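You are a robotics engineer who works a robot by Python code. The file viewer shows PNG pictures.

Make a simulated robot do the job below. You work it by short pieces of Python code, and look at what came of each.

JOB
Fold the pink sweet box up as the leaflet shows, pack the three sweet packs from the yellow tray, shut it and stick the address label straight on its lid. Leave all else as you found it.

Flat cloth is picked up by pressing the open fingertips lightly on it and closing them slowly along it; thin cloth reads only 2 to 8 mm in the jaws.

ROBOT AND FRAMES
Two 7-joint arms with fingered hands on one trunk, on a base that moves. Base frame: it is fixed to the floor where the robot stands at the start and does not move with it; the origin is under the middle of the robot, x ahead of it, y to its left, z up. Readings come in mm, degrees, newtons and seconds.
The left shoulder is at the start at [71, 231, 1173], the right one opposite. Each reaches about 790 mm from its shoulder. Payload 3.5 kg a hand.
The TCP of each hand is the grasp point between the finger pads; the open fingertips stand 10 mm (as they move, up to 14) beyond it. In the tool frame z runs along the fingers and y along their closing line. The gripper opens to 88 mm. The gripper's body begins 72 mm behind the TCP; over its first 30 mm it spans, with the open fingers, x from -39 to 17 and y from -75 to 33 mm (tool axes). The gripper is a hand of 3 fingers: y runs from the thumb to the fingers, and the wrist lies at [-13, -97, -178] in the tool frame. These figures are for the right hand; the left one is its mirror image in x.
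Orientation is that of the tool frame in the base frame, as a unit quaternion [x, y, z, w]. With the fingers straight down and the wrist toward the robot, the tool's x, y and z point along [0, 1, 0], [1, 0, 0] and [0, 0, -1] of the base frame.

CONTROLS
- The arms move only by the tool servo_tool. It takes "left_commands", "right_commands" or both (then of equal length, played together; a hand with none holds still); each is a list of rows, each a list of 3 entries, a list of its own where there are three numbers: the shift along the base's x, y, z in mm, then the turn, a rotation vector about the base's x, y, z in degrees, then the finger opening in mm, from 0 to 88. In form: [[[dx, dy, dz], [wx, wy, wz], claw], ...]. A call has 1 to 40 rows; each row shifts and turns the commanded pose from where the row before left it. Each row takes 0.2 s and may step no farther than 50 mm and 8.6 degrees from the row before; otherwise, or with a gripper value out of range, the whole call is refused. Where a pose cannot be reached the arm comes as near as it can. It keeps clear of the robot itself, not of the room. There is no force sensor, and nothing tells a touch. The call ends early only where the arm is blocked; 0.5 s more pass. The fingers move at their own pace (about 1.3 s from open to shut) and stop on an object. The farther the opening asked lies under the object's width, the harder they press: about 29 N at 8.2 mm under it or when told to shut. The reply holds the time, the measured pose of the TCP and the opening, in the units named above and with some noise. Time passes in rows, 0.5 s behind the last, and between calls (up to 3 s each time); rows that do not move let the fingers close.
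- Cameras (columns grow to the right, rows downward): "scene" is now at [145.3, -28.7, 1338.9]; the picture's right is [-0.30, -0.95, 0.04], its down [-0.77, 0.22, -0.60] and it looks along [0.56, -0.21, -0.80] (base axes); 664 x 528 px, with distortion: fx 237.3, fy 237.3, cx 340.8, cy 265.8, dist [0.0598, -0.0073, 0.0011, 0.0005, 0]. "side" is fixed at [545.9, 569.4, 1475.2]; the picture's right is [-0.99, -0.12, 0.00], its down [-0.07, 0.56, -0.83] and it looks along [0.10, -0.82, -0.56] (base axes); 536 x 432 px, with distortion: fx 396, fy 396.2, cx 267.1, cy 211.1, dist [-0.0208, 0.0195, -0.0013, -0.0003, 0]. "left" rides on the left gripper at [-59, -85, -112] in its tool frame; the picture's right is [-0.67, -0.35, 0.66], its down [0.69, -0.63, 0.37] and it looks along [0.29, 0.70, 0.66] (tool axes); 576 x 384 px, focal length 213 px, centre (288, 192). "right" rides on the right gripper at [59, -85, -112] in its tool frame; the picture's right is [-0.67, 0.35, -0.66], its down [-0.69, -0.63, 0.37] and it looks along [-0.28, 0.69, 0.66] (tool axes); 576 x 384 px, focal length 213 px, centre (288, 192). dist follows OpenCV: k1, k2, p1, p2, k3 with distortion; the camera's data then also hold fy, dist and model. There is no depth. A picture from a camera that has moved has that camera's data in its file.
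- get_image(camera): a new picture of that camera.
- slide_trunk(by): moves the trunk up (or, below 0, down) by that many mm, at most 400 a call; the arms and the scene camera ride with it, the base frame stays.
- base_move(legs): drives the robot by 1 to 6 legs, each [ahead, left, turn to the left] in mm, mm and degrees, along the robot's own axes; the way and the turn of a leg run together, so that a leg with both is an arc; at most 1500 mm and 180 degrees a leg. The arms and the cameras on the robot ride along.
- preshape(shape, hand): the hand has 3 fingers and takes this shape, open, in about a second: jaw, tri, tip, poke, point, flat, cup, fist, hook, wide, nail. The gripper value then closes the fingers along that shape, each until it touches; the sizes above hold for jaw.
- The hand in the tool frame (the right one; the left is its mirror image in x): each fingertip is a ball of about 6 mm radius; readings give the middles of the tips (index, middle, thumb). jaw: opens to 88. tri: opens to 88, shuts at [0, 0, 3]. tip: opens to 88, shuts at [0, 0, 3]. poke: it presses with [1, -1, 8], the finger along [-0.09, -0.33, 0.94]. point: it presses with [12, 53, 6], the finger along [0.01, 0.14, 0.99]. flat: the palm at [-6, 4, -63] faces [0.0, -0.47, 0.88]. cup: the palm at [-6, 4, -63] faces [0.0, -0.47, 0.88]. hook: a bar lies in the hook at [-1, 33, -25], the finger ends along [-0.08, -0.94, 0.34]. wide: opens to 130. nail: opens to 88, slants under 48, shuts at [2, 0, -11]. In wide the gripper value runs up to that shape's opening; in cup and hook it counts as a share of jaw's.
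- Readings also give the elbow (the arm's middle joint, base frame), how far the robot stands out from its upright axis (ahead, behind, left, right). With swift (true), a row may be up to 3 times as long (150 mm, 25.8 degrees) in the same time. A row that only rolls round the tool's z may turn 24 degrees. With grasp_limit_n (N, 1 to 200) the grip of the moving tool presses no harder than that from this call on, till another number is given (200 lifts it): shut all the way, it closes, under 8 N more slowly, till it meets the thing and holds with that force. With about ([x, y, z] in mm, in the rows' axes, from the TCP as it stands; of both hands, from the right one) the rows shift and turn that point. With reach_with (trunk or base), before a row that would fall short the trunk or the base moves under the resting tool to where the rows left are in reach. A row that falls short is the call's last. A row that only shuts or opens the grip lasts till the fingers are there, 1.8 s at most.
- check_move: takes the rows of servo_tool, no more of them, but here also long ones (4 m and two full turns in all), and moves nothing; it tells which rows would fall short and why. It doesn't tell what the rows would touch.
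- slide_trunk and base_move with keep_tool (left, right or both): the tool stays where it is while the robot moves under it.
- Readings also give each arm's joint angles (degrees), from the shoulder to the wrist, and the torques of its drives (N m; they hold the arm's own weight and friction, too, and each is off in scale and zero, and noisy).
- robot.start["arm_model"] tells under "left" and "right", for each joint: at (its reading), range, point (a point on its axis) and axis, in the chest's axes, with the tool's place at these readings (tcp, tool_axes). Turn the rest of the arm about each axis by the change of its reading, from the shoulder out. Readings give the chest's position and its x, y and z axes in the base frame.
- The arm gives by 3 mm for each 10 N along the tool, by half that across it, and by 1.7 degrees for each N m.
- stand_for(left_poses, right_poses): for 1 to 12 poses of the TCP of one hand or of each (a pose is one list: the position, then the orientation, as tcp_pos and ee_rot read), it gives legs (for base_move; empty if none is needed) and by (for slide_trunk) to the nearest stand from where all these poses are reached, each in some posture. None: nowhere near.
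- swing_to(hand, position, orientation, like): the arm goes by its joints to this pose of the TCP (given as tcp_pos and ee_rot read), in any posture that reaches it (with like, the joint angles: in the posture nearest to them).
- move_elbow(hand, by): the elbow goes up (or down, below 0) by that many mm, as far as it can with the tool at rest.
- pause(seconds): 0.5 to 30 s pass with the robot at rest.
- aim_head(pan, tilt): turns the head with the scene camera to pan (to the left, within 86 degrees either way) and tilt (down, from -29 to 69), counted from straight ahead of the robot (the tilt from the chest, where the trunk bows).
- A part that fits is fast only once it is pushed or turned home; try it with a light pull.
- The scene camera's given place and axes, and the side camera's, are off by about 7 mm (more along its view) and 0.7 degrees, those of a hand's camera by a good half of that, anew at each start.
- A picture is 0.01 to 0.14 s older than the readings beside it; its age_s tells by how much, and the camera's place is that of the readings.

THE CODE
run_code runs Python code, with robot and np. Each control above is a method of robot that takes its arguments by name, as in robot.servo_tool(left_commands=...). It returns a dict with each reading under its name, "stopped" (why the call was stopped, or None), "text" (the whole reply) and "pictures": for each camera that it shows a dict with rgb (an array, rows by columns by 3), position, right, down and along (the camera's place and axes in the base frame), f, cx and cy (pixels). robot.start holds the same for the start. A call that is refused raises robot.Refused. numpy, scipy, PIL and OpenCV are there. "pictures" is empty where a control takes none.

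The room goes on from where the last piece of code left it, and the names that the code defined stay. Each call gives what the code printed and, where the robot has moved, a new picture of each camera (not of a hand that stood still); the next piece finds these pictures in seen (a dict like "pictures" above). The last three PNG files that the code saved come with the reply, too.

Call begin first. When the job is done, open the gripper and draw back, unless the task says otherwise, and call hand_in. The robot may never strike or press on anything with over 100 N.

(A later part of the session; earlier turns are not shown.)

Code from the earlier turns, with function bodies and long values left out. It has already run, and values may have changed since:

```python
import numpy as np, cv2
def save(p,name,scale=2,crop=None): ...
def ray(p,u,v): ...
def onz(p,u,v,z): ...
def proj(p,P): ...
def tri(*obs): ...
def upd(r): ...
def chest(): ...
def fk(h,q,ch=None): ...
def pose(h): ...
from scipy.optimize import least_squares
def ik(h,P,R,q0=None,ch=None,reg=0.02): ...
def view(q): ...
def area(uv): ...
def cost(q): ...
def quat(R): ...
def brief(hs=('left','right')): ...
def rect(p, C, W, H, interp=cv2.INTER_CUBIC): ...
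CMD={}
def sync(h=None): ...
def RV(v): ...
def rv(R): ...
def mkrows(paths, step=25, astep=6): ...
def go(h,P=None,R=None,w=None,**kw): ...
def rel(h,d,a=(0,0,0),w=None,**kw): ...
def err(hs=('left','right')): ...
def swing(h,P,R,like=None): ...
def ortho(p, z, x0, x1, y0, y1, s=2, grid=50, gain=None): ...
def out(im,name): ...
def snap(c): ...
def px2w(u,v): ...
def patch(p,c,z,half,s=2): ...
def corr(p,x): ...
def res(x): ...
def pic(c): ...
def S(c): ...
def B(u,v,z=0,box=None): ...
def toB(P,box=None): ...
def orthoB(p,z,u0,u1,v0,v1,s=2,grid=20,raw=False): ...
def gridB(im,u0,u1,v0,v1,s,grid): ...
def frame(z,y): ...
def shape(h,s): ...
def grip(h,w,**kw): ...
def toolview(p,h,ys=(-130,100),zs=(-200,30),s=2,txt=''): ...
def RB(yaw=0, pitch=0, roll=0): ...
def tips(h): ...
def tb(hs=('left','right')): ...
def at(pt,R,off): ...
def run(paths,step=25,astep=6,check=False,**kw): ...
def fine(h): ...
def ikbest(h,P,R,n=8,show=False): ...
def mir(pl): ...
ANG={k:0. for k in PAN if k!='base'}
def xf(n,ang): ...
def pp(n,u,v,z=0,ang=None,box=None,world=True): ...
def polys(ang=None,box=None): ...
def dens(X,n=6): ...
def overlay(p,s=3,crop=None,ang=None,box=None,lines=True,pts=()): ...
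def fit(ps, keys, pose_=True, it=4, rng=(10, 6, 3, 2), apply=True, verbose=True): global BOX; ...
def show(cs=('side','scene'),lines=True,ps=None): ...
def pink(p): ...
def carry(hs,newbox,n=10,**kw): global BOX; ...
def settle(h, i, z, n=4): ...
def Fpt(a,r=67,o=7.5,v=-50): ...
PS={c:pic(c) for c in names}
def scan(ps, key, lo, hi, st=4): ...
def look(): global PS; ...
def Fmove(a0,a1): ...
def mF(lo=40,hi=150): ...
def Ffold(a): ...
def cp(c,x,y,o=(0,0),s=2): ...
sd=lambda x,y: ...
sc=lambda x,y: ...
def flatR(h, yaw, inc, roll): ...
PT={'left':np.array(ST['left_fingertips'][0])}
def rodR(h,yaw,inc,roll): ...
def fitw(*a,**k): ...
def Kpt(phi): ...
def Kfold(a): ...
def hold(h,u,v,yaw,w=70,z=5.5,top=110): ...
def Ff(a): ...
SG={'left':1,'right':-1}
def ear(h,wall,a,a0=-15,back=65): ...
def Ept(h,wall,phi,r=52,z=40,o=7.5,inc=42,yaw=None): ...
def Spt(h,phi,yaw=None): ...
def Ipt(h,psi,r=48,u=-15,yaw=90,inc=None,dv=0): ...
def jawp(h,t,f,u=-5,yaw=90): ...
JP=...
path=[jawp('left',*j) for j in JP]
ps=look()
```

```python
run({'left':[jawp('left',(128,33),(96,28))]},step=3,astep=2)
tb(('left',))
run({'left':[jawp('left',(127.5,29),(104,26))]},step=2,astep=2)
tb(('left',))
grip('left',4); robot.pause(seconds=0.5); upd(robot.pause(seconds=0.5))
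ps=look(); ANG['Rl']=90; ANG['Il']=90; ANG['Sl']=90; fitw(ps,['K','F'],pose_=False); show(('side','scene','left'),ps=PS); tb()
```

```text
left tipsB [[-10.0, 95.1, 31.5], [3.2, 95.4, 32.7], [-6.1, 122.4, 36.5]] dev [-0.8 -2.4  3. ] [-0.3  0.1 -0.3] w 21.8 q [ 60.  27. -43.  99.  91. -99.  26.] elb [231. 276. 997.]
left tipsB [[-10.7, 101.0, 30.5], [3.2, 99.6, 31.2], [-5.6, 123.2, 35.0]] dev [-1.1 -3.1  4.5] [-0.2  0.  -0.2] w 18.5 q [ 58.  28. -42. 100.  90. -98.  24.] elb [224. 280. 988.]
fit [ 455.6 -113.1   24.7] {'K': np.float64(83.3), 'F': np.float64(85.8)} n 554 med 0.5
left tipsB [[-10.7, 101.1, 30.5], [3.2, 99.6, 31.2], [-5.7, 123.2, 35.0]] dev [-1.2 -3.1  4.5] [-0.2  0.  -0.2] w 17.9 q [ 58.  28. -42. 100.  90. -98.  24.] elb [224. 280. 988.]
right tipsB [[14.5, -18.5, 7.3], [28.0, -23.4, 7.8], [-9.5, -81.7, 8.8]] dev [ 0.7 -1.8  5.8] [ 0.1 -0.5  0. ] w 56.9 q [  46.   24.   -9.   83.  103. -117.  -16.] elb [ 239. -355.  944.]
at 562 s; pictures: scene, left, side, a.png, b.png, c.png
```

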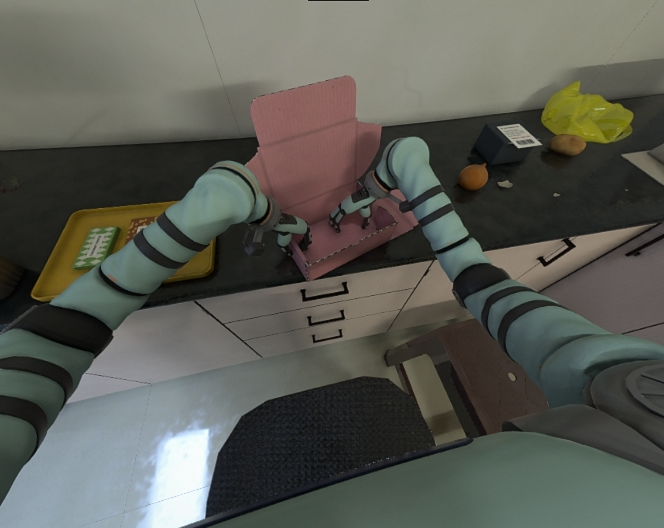

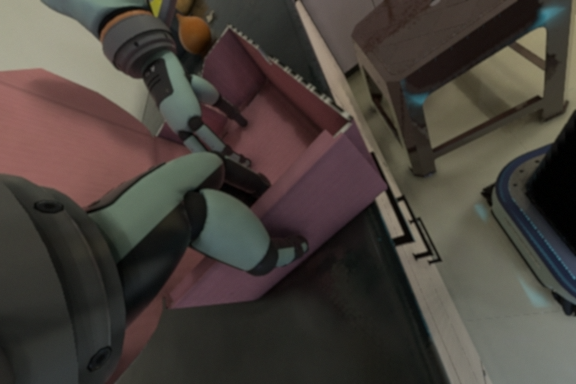

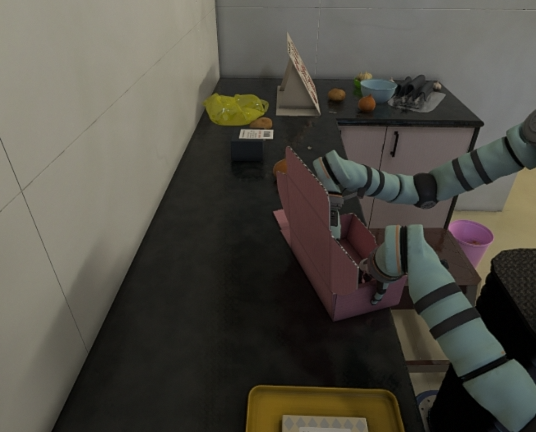

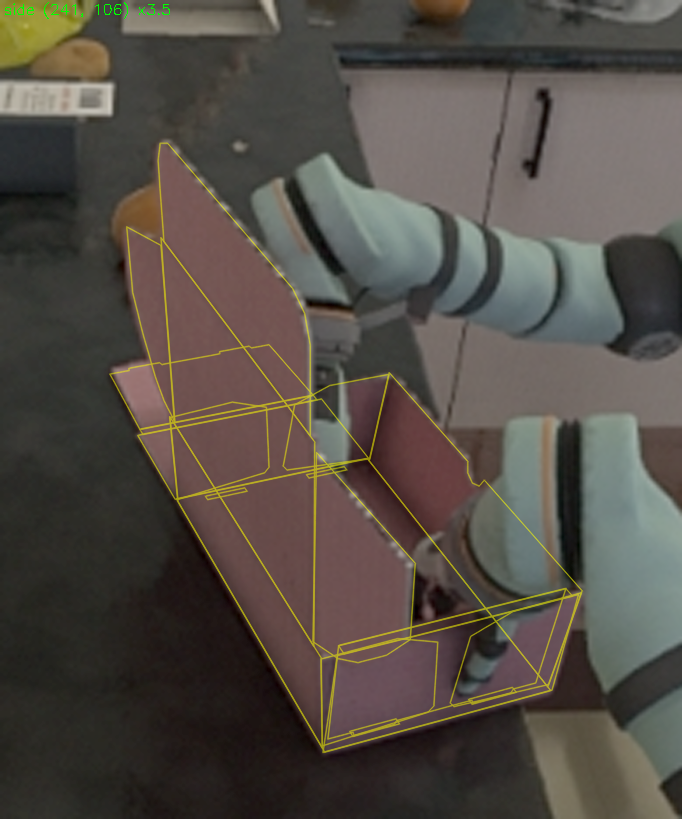

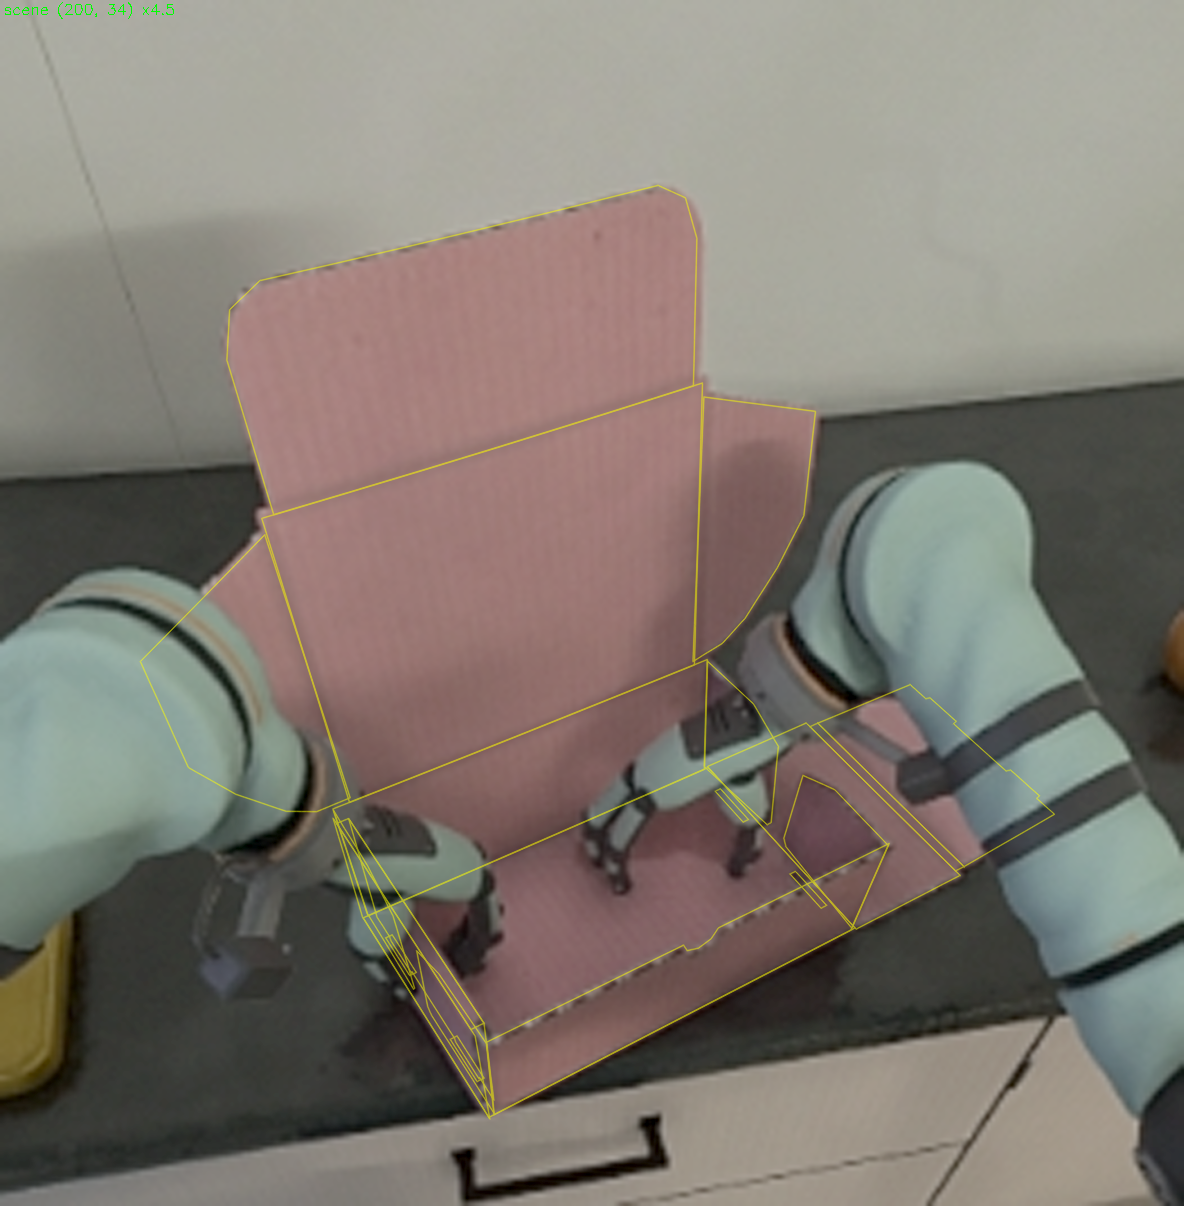

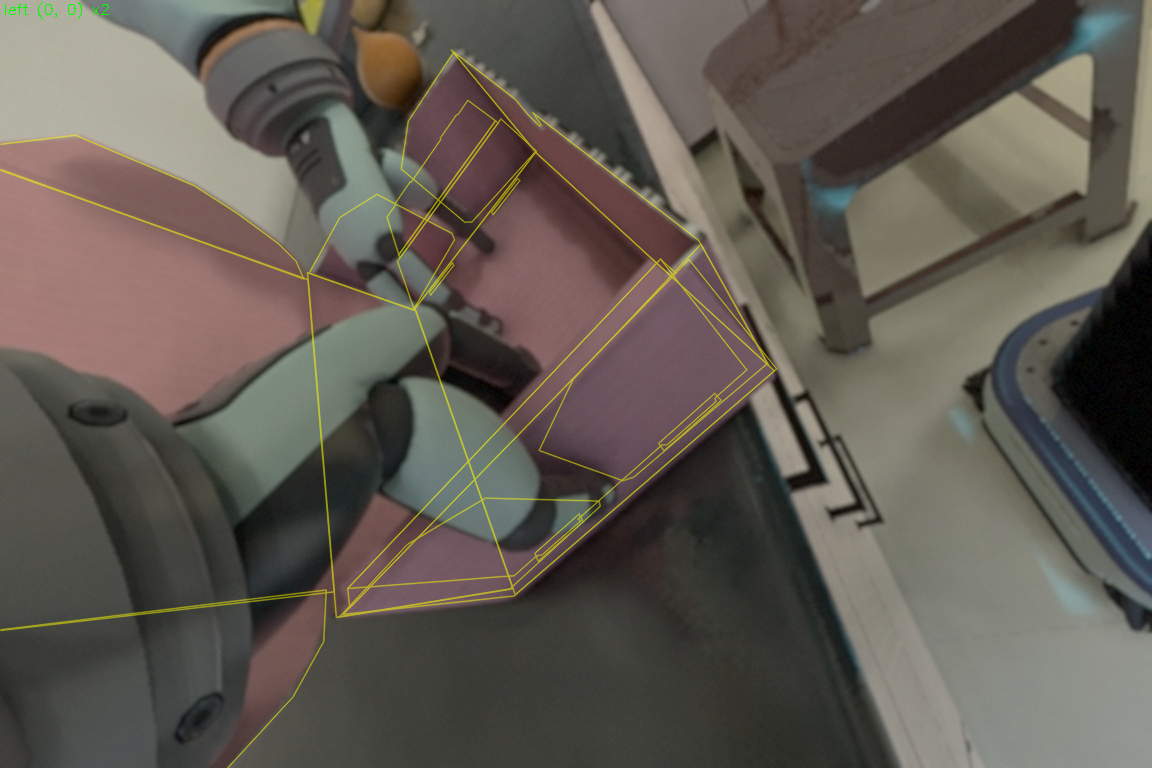

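```python
rel('left',[0,0,3.5],step=2); tb(('left',))
grip('left',0,grasp_limit_n=25); upd(robot.pause(seconds=0.5)); tb(('left',))
grip('left',34,grasp_limit_n=15); upd(robot.pause(seconds=0.5)); tb(('left',))
ps=look(); show(('side','scene','right'),ps=PS,lines=False)
```

```text
left tipsB [[-8.7, 99.9, 32.3], [5.2, 99.3, 32.3], [-4.3, 121.8, 36.5]] dev [ 0.9 -3.4  2.1] [-0.3  0.1 -0.3] w 17.7 q [ 58.  28. -42. 100.  91. -98.  24.] elb [224. 283. 987.]
left tipsB [[-12.5, 103.2, 30.9], [4.3, 103.5, 31.5], [-4.7, 123.1, 34.7]] dev [-0.1 -1.6  1.1] [-0.2  0.  -0.2] w 13.6 q [ 58.  28. -42. 100.  90. -98.  24.] elb [224. 283. 987.]
left tipsB [[-10.5, 91.5, 27.6], [4.1, 91.8, 28.7], [-5.8, 136.9, 34.5]] dev [-0.8 -1.4  1.1] [-0.3  0.1 -0.2] w 33.8 q [ 58.  28. -42. 100.  90. -98.  24.] elb [224. 283. 987.]
at 566 s; pictures: scene, left, side, a.png, b.png, c.png
```

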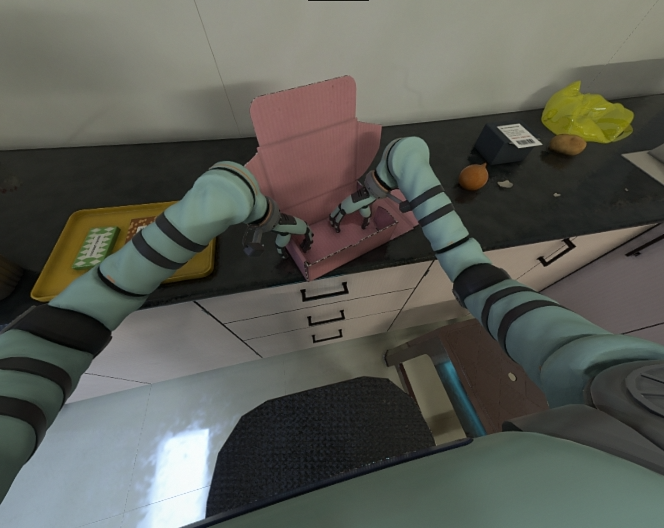

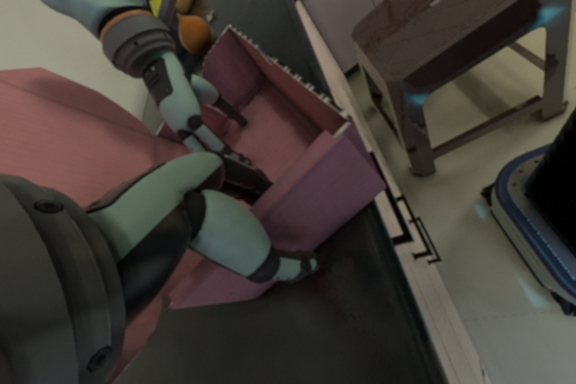

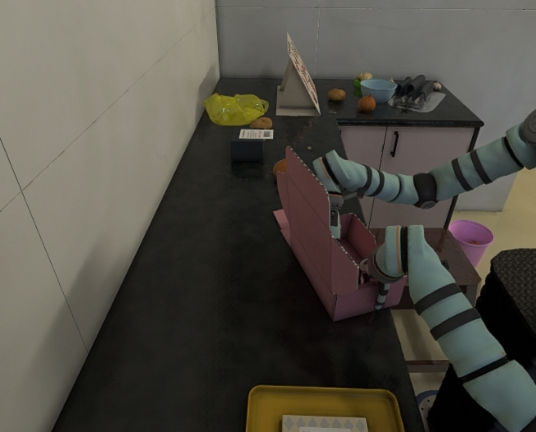

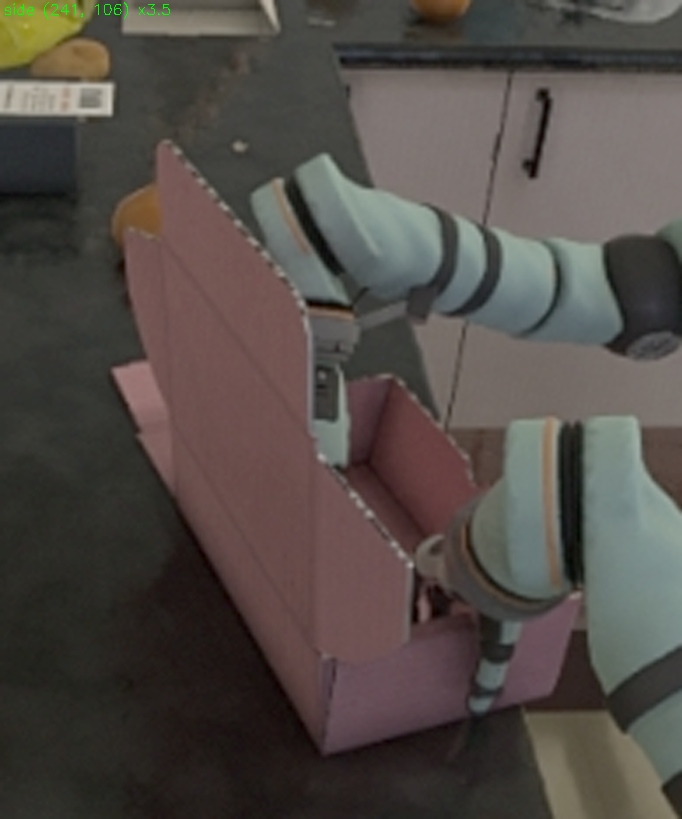

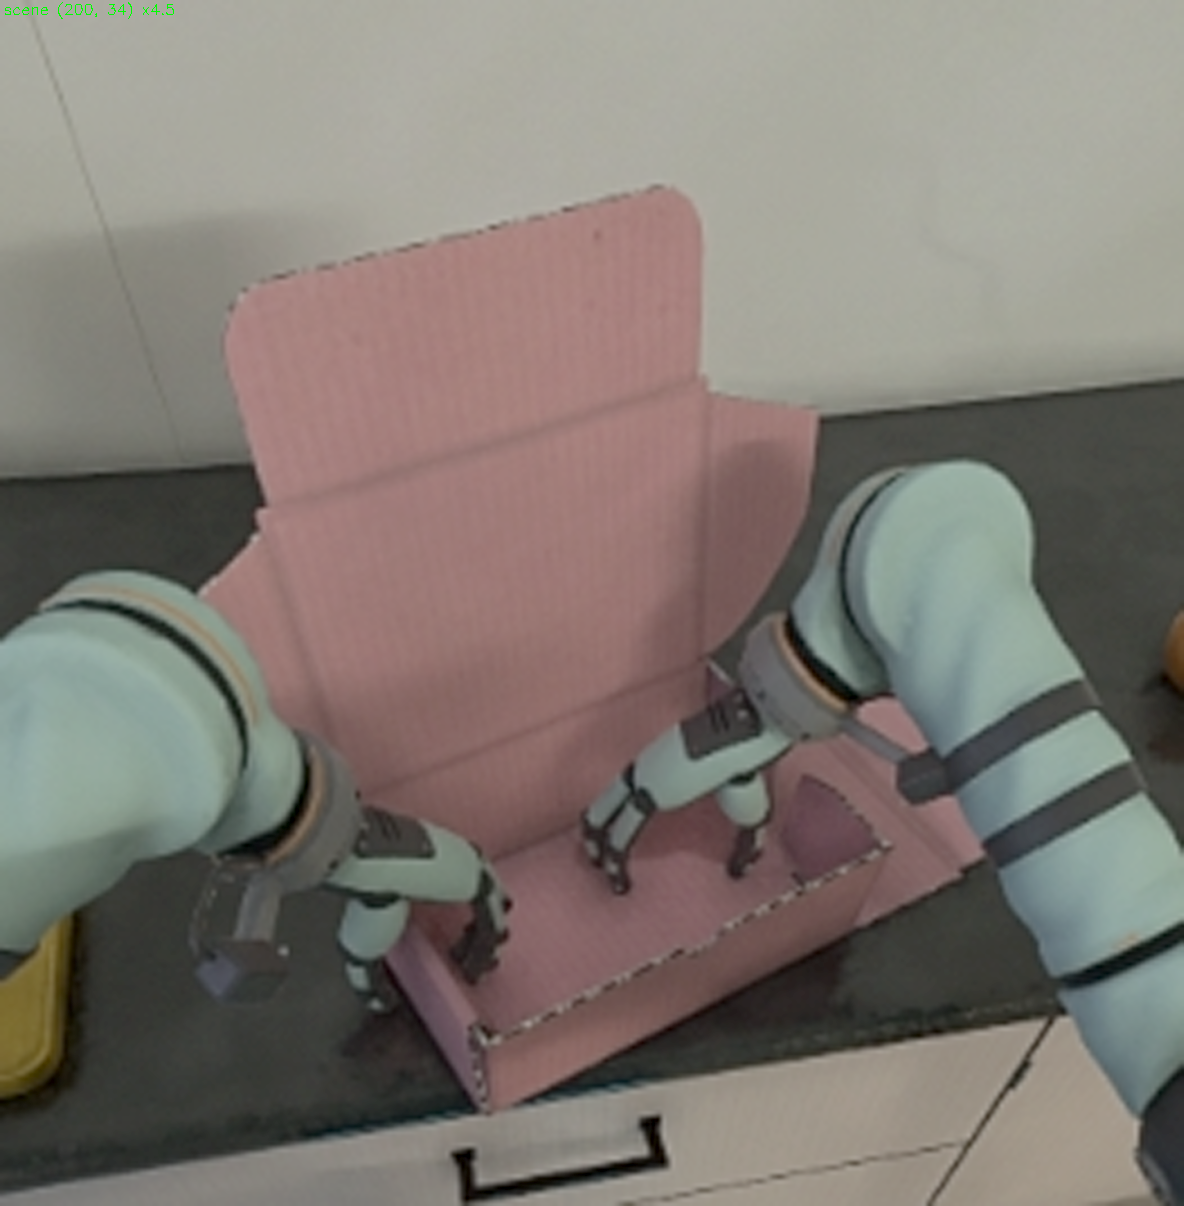

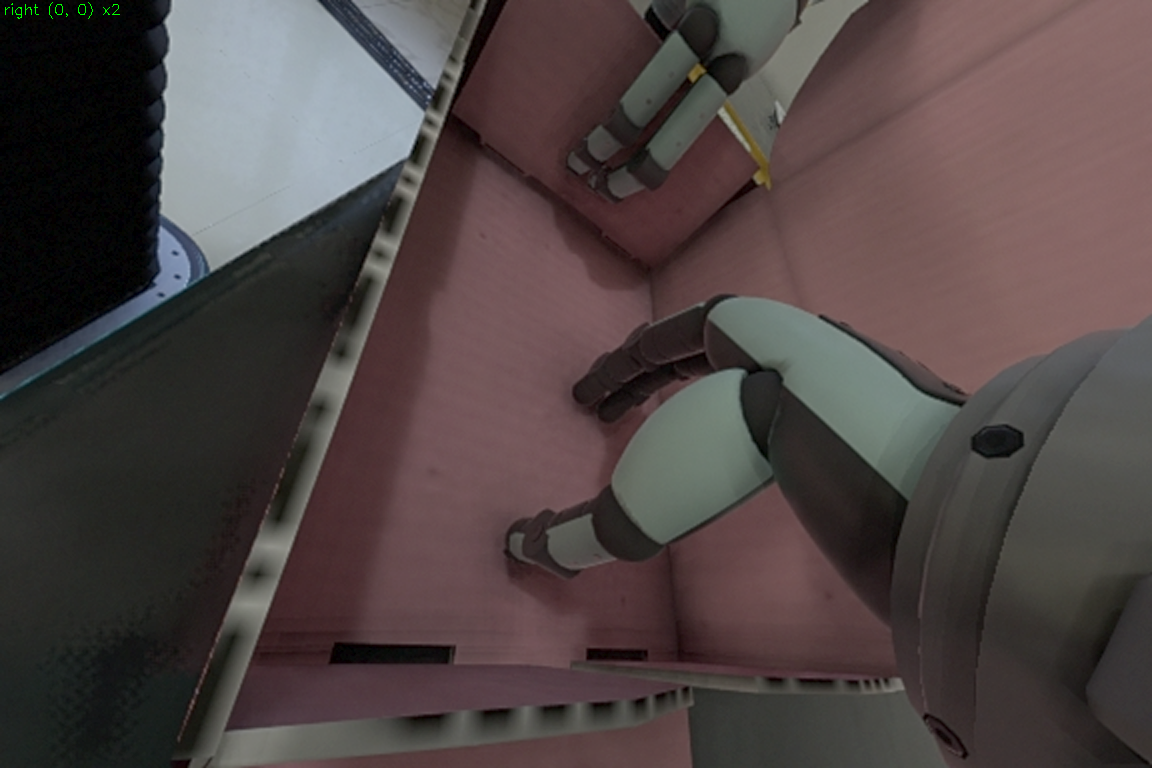

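```python
run({'left':[(CMD['left'][0]+[0,0,75],None,50),(B(-30,170,170),RB(-80,0),70)]},step=15)
ps=look(); fitw(ps,['K','F','Wl'],pose_=True)
out(overlay(PS['right'],6,crop=(200,0,420,160),lines=False),'a.png'); out(overlay(PS['right'],6,crop=(200,0,420,160),lines=True),'b.png'); out(overlay(PS['scene'],4.5,lines=False),'c.png'); tb()
```

```text
fit [ 461.7 -110.7   24. ] {'K': np.float64(84.8), 'F': np.float64(83.0), 'Wl': np.float64(15.3)} n 712 med 0.79
left tipsB [[-37.7, 128.1, 168.4], [-24.3, 130.1, 166.6], [-48.5, 210.6, 168.6]] dev [-2.1 -0.9  1.3] [-0.3  0.3 -0.3] w 71.2 q [  66.   44.  -34.  122.  105. -103.   50.] elb [ 226.  348. 1060.]
right tipsB [[8.3, -18.1, 7.4], [21.9, -22.9, 7.9], [-14.9, -81.6, 8.8]] dev [ 0.8 -1.8  5.8] [ 0.2 -0.5  0. ] w 56.9 q [  46.   24.   -9.   83.  103. -118.  -16.] elb [ 240. -354.  941.]
at 569 s; pictures: scene, left, side, a.png, b.png, c.png
```

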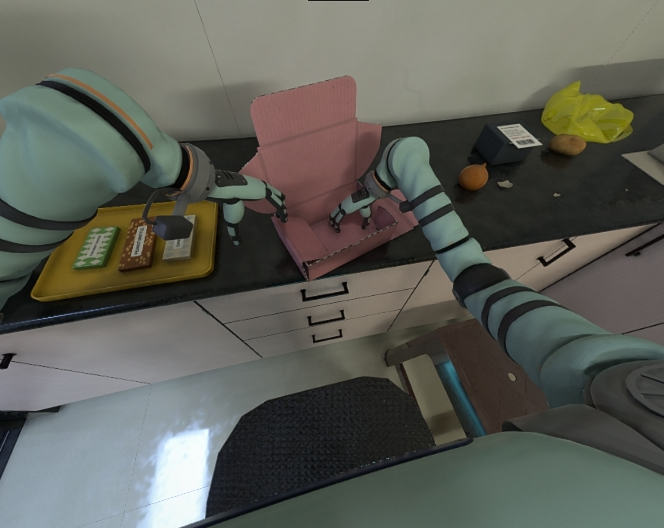

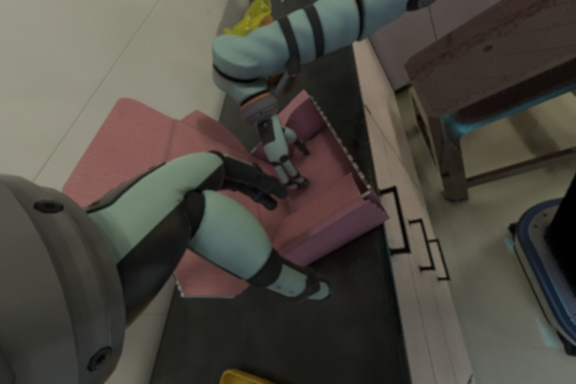

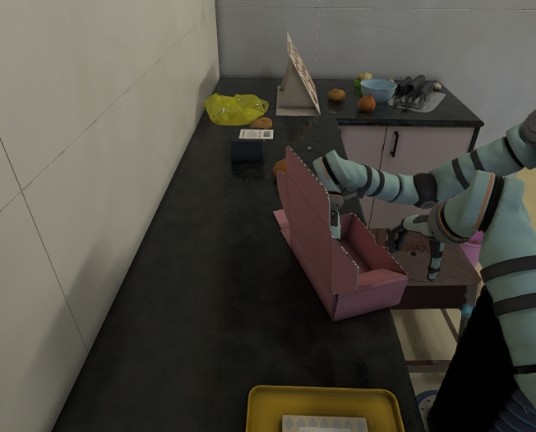

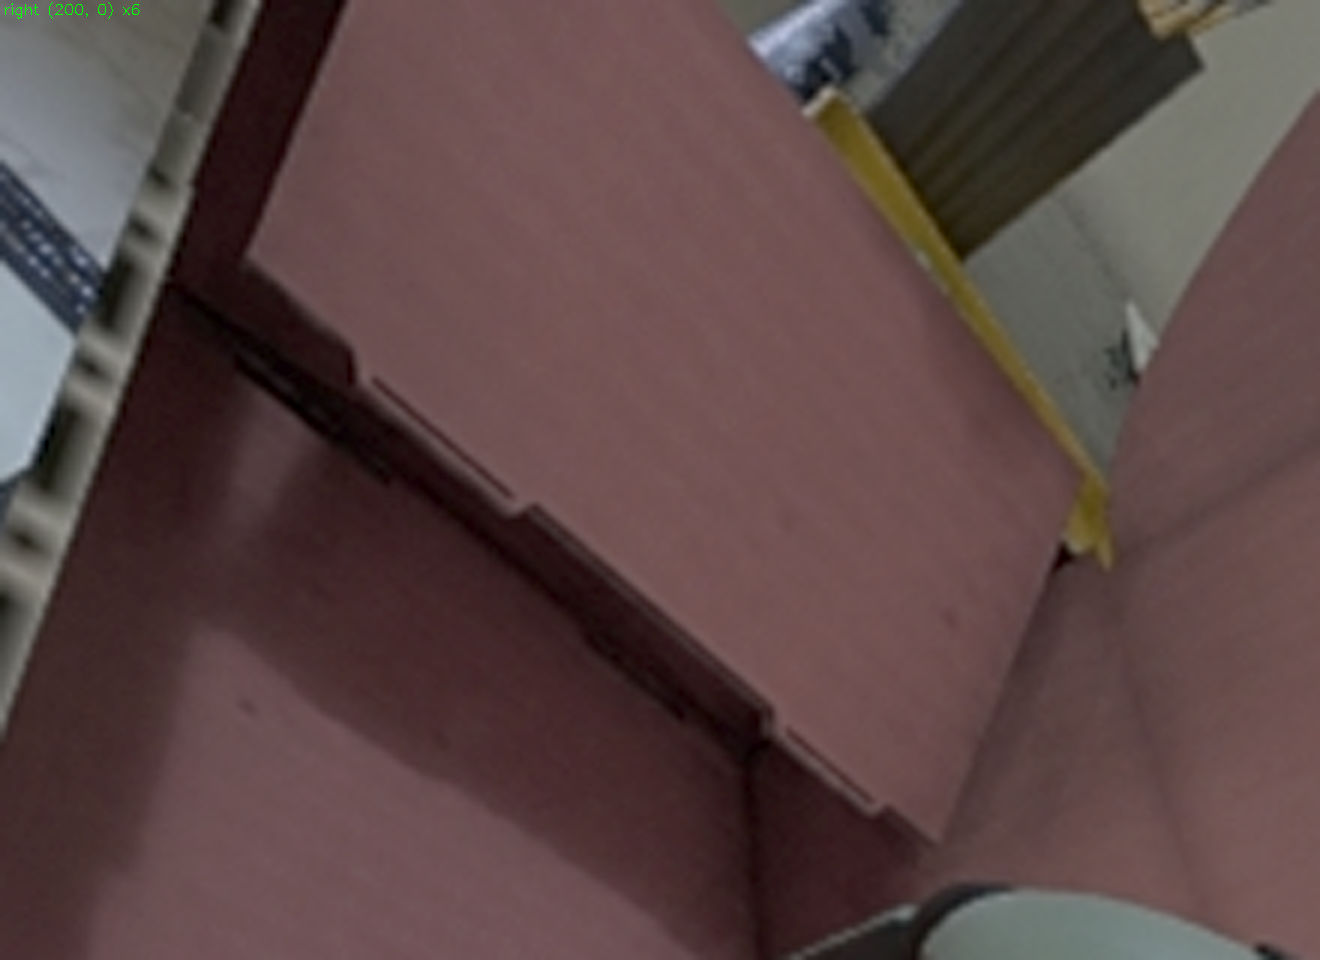

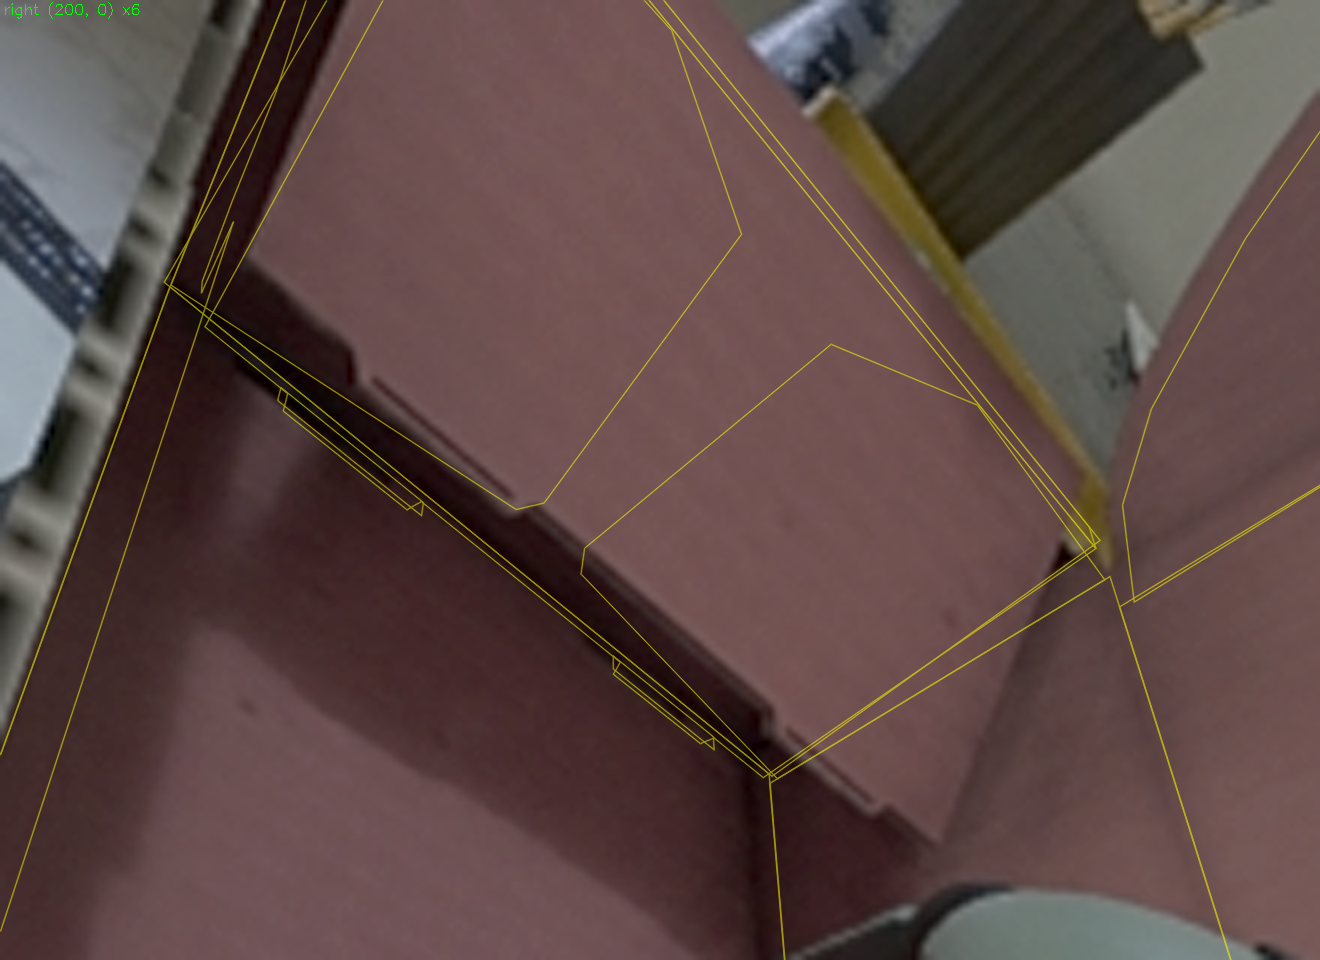

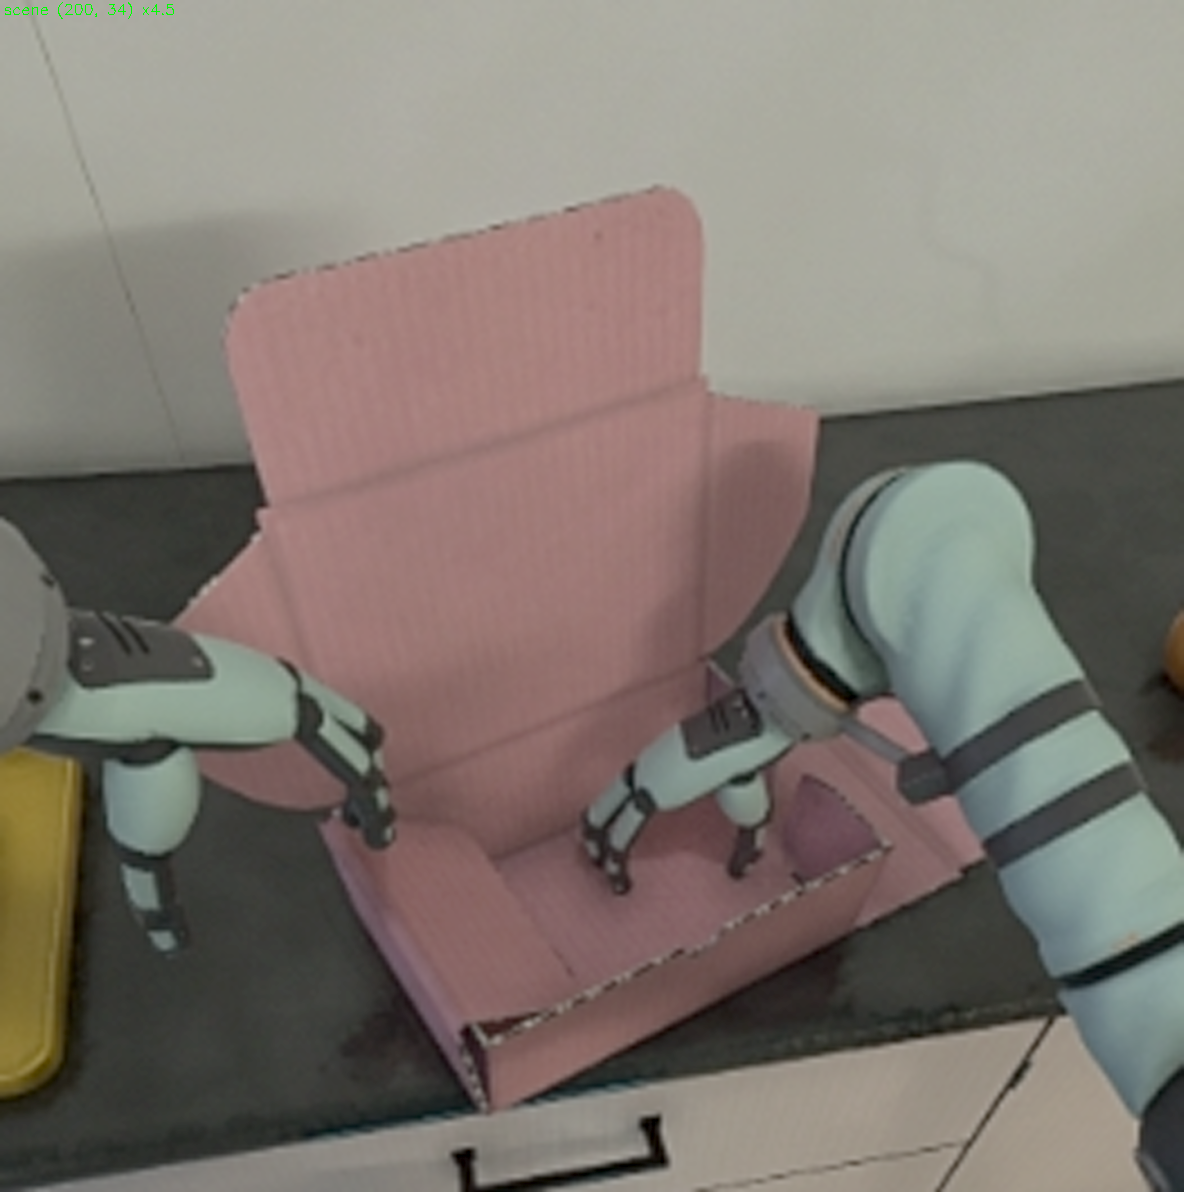

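```python
BOX=[455.63,-113.14,24.73]; ANG.update(K=83.3,F=85,Sl=82,Rl=70,Il=70)
ims=[pic('right') for _ in range(6)]
p=dict(ims[0]); p['rgb']=np.mean([q['rgb'] for q in ims],0).round().astype('uint8')
out(overlay(p,10,crop=(230,30,370,150),lines=False),'a.png')
print(toB(p['position']))
fitw(ps,['Sl','Il','K','F'],pose_=False)
out(overlay(p,6,crop=(200,0,420,160),lines=True),'b.png'); out(overlay(PS['left'],5,crop=(230,120,420,290),lines=True),'c.png')
```

```text
[ -88.4 -105.6  121.7]
fit [ 455.6 -113.1   24.7] {'Sl': np.float64(80.9), 'Il': np.float64(18.2), 'K': np.float64(83.3), 'F': np.float64(87.7)} n 673 med 0.57
at 569 s; pictures: a.png, b.png, c.png
```

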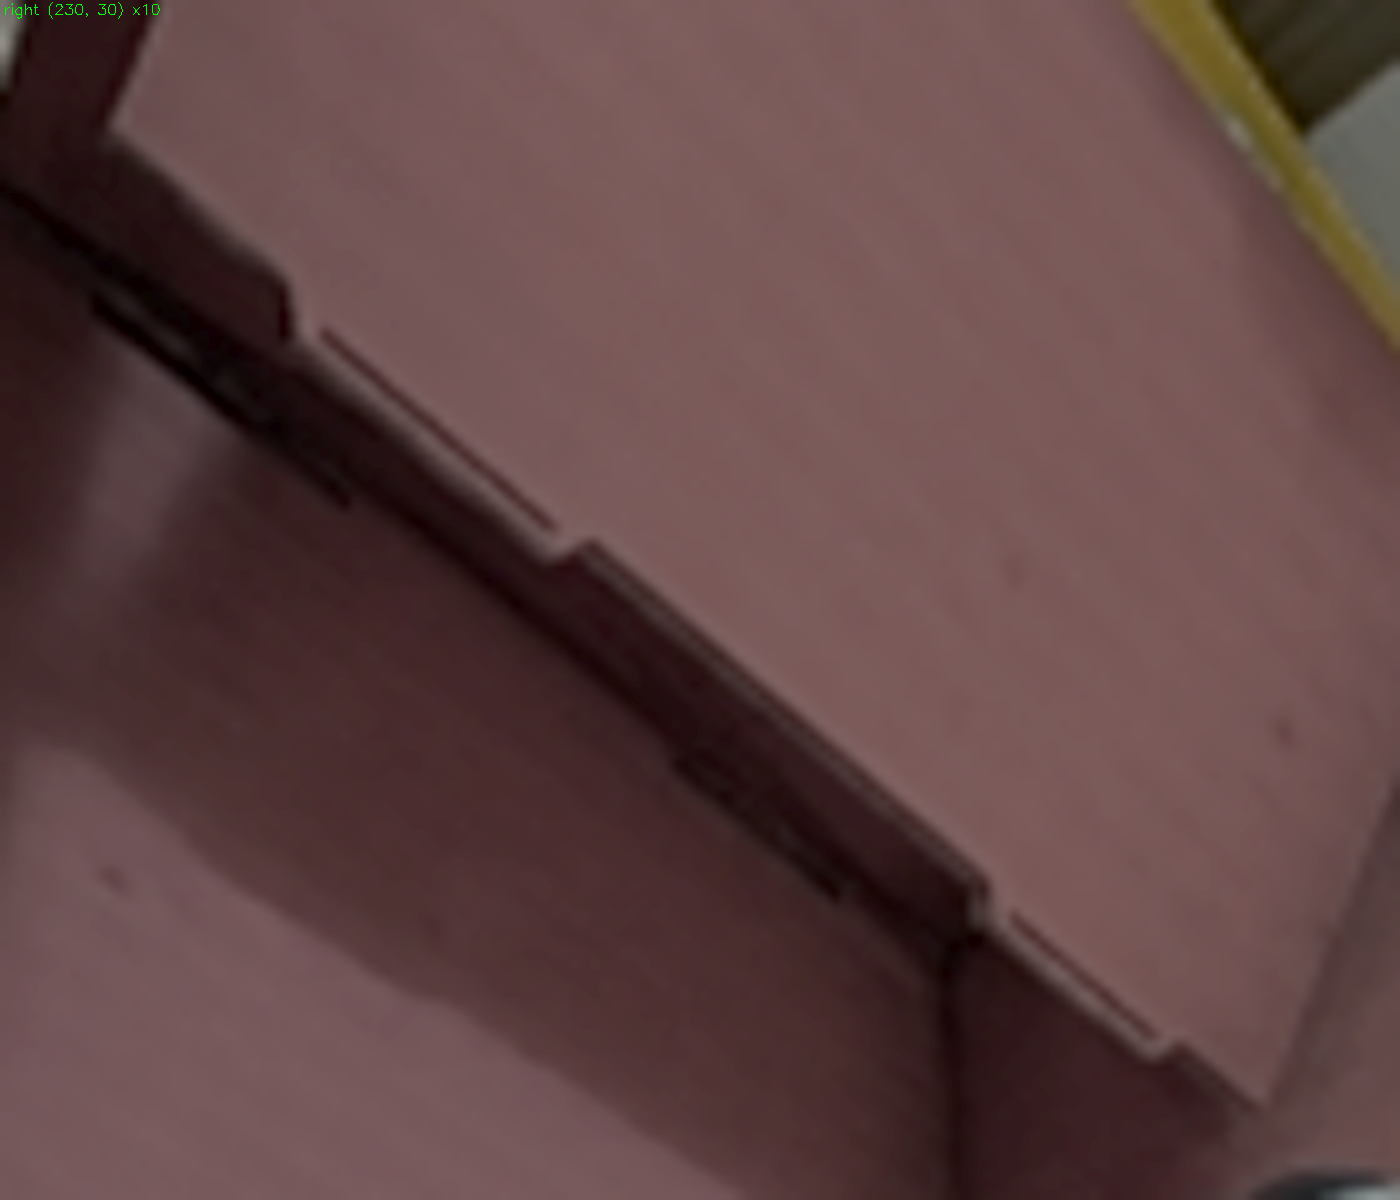

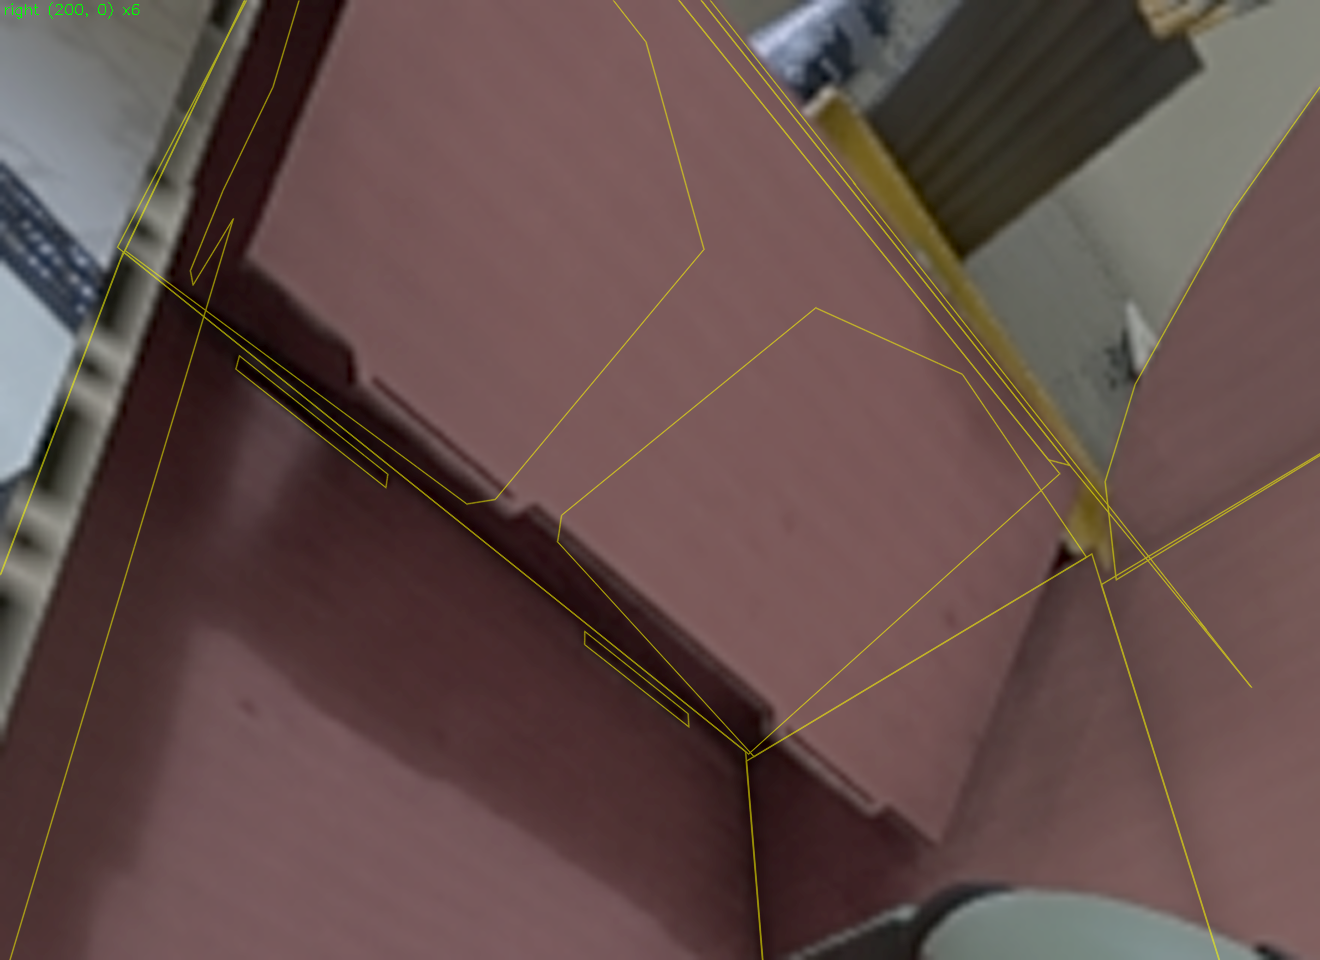

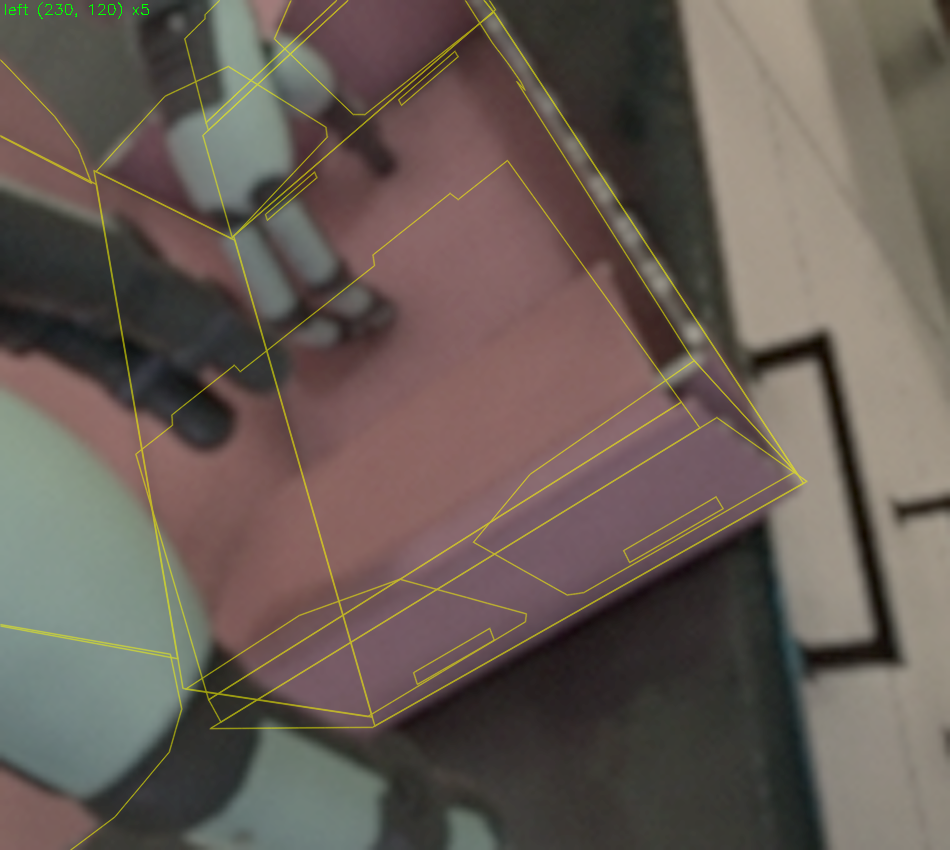

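```python
obs=[(p,cp0) for cp0 in []]
pr=p;pl_=PS['left'];psn=PS['scene']
def px(x,y,o,s): return np.array([(x+.5)/s-.5+o[0],(y+.5)/s-.5+o[1]])
O=[(pr,px(250,258,(200,0),6),('Il',-68.5,278.5,-2.2)),(pr,px(940,843,(200,0),6),('Il',69,278.5,-2.2)),(pr,px(1083,478,(200,0),6),('Il',71,202.5,-2.2)),(pl_,px(604,262,(230,120),5),('Il',-68.5,278.5,-1)),(pl_,px(668,395,(230,120),5),('Il',-72,202.5,-1))]
def f(x):
    a=dict(Sl=x[0],Rl=x[1],Il=x[2]);return np.concatenate([proj(q,pp(*X,ang=a))[0]-uv for q,uv,X in O])
s=least_squares(f,[83,70,65]);print(s.x,s.fun.round(1))
ANG.update(Sl=s.x[0],Rl=s.x[1],Il=s.x[2],F=84.5)
print(pp('Il',0,278.5,-1,world=False),pp('Il',0,202.5,-1,world=False))
out(overlay(p,6,crop=(200,0,420,160),lines=True),'b.png'); out(overlay(PS['scene'],14,crop=(275,205,345,290),lines=False),'c.png')
```

```text
[83.5 71.7 54. ] [-0.9 -0.8  0.7  0.9 -0.6 -0.6  0.9  0.3  1.  -1.3]
[ 0.  54.7 42.1] [  0.  121.   79.2]
at 569 s; pictures: b.png, c.png
```

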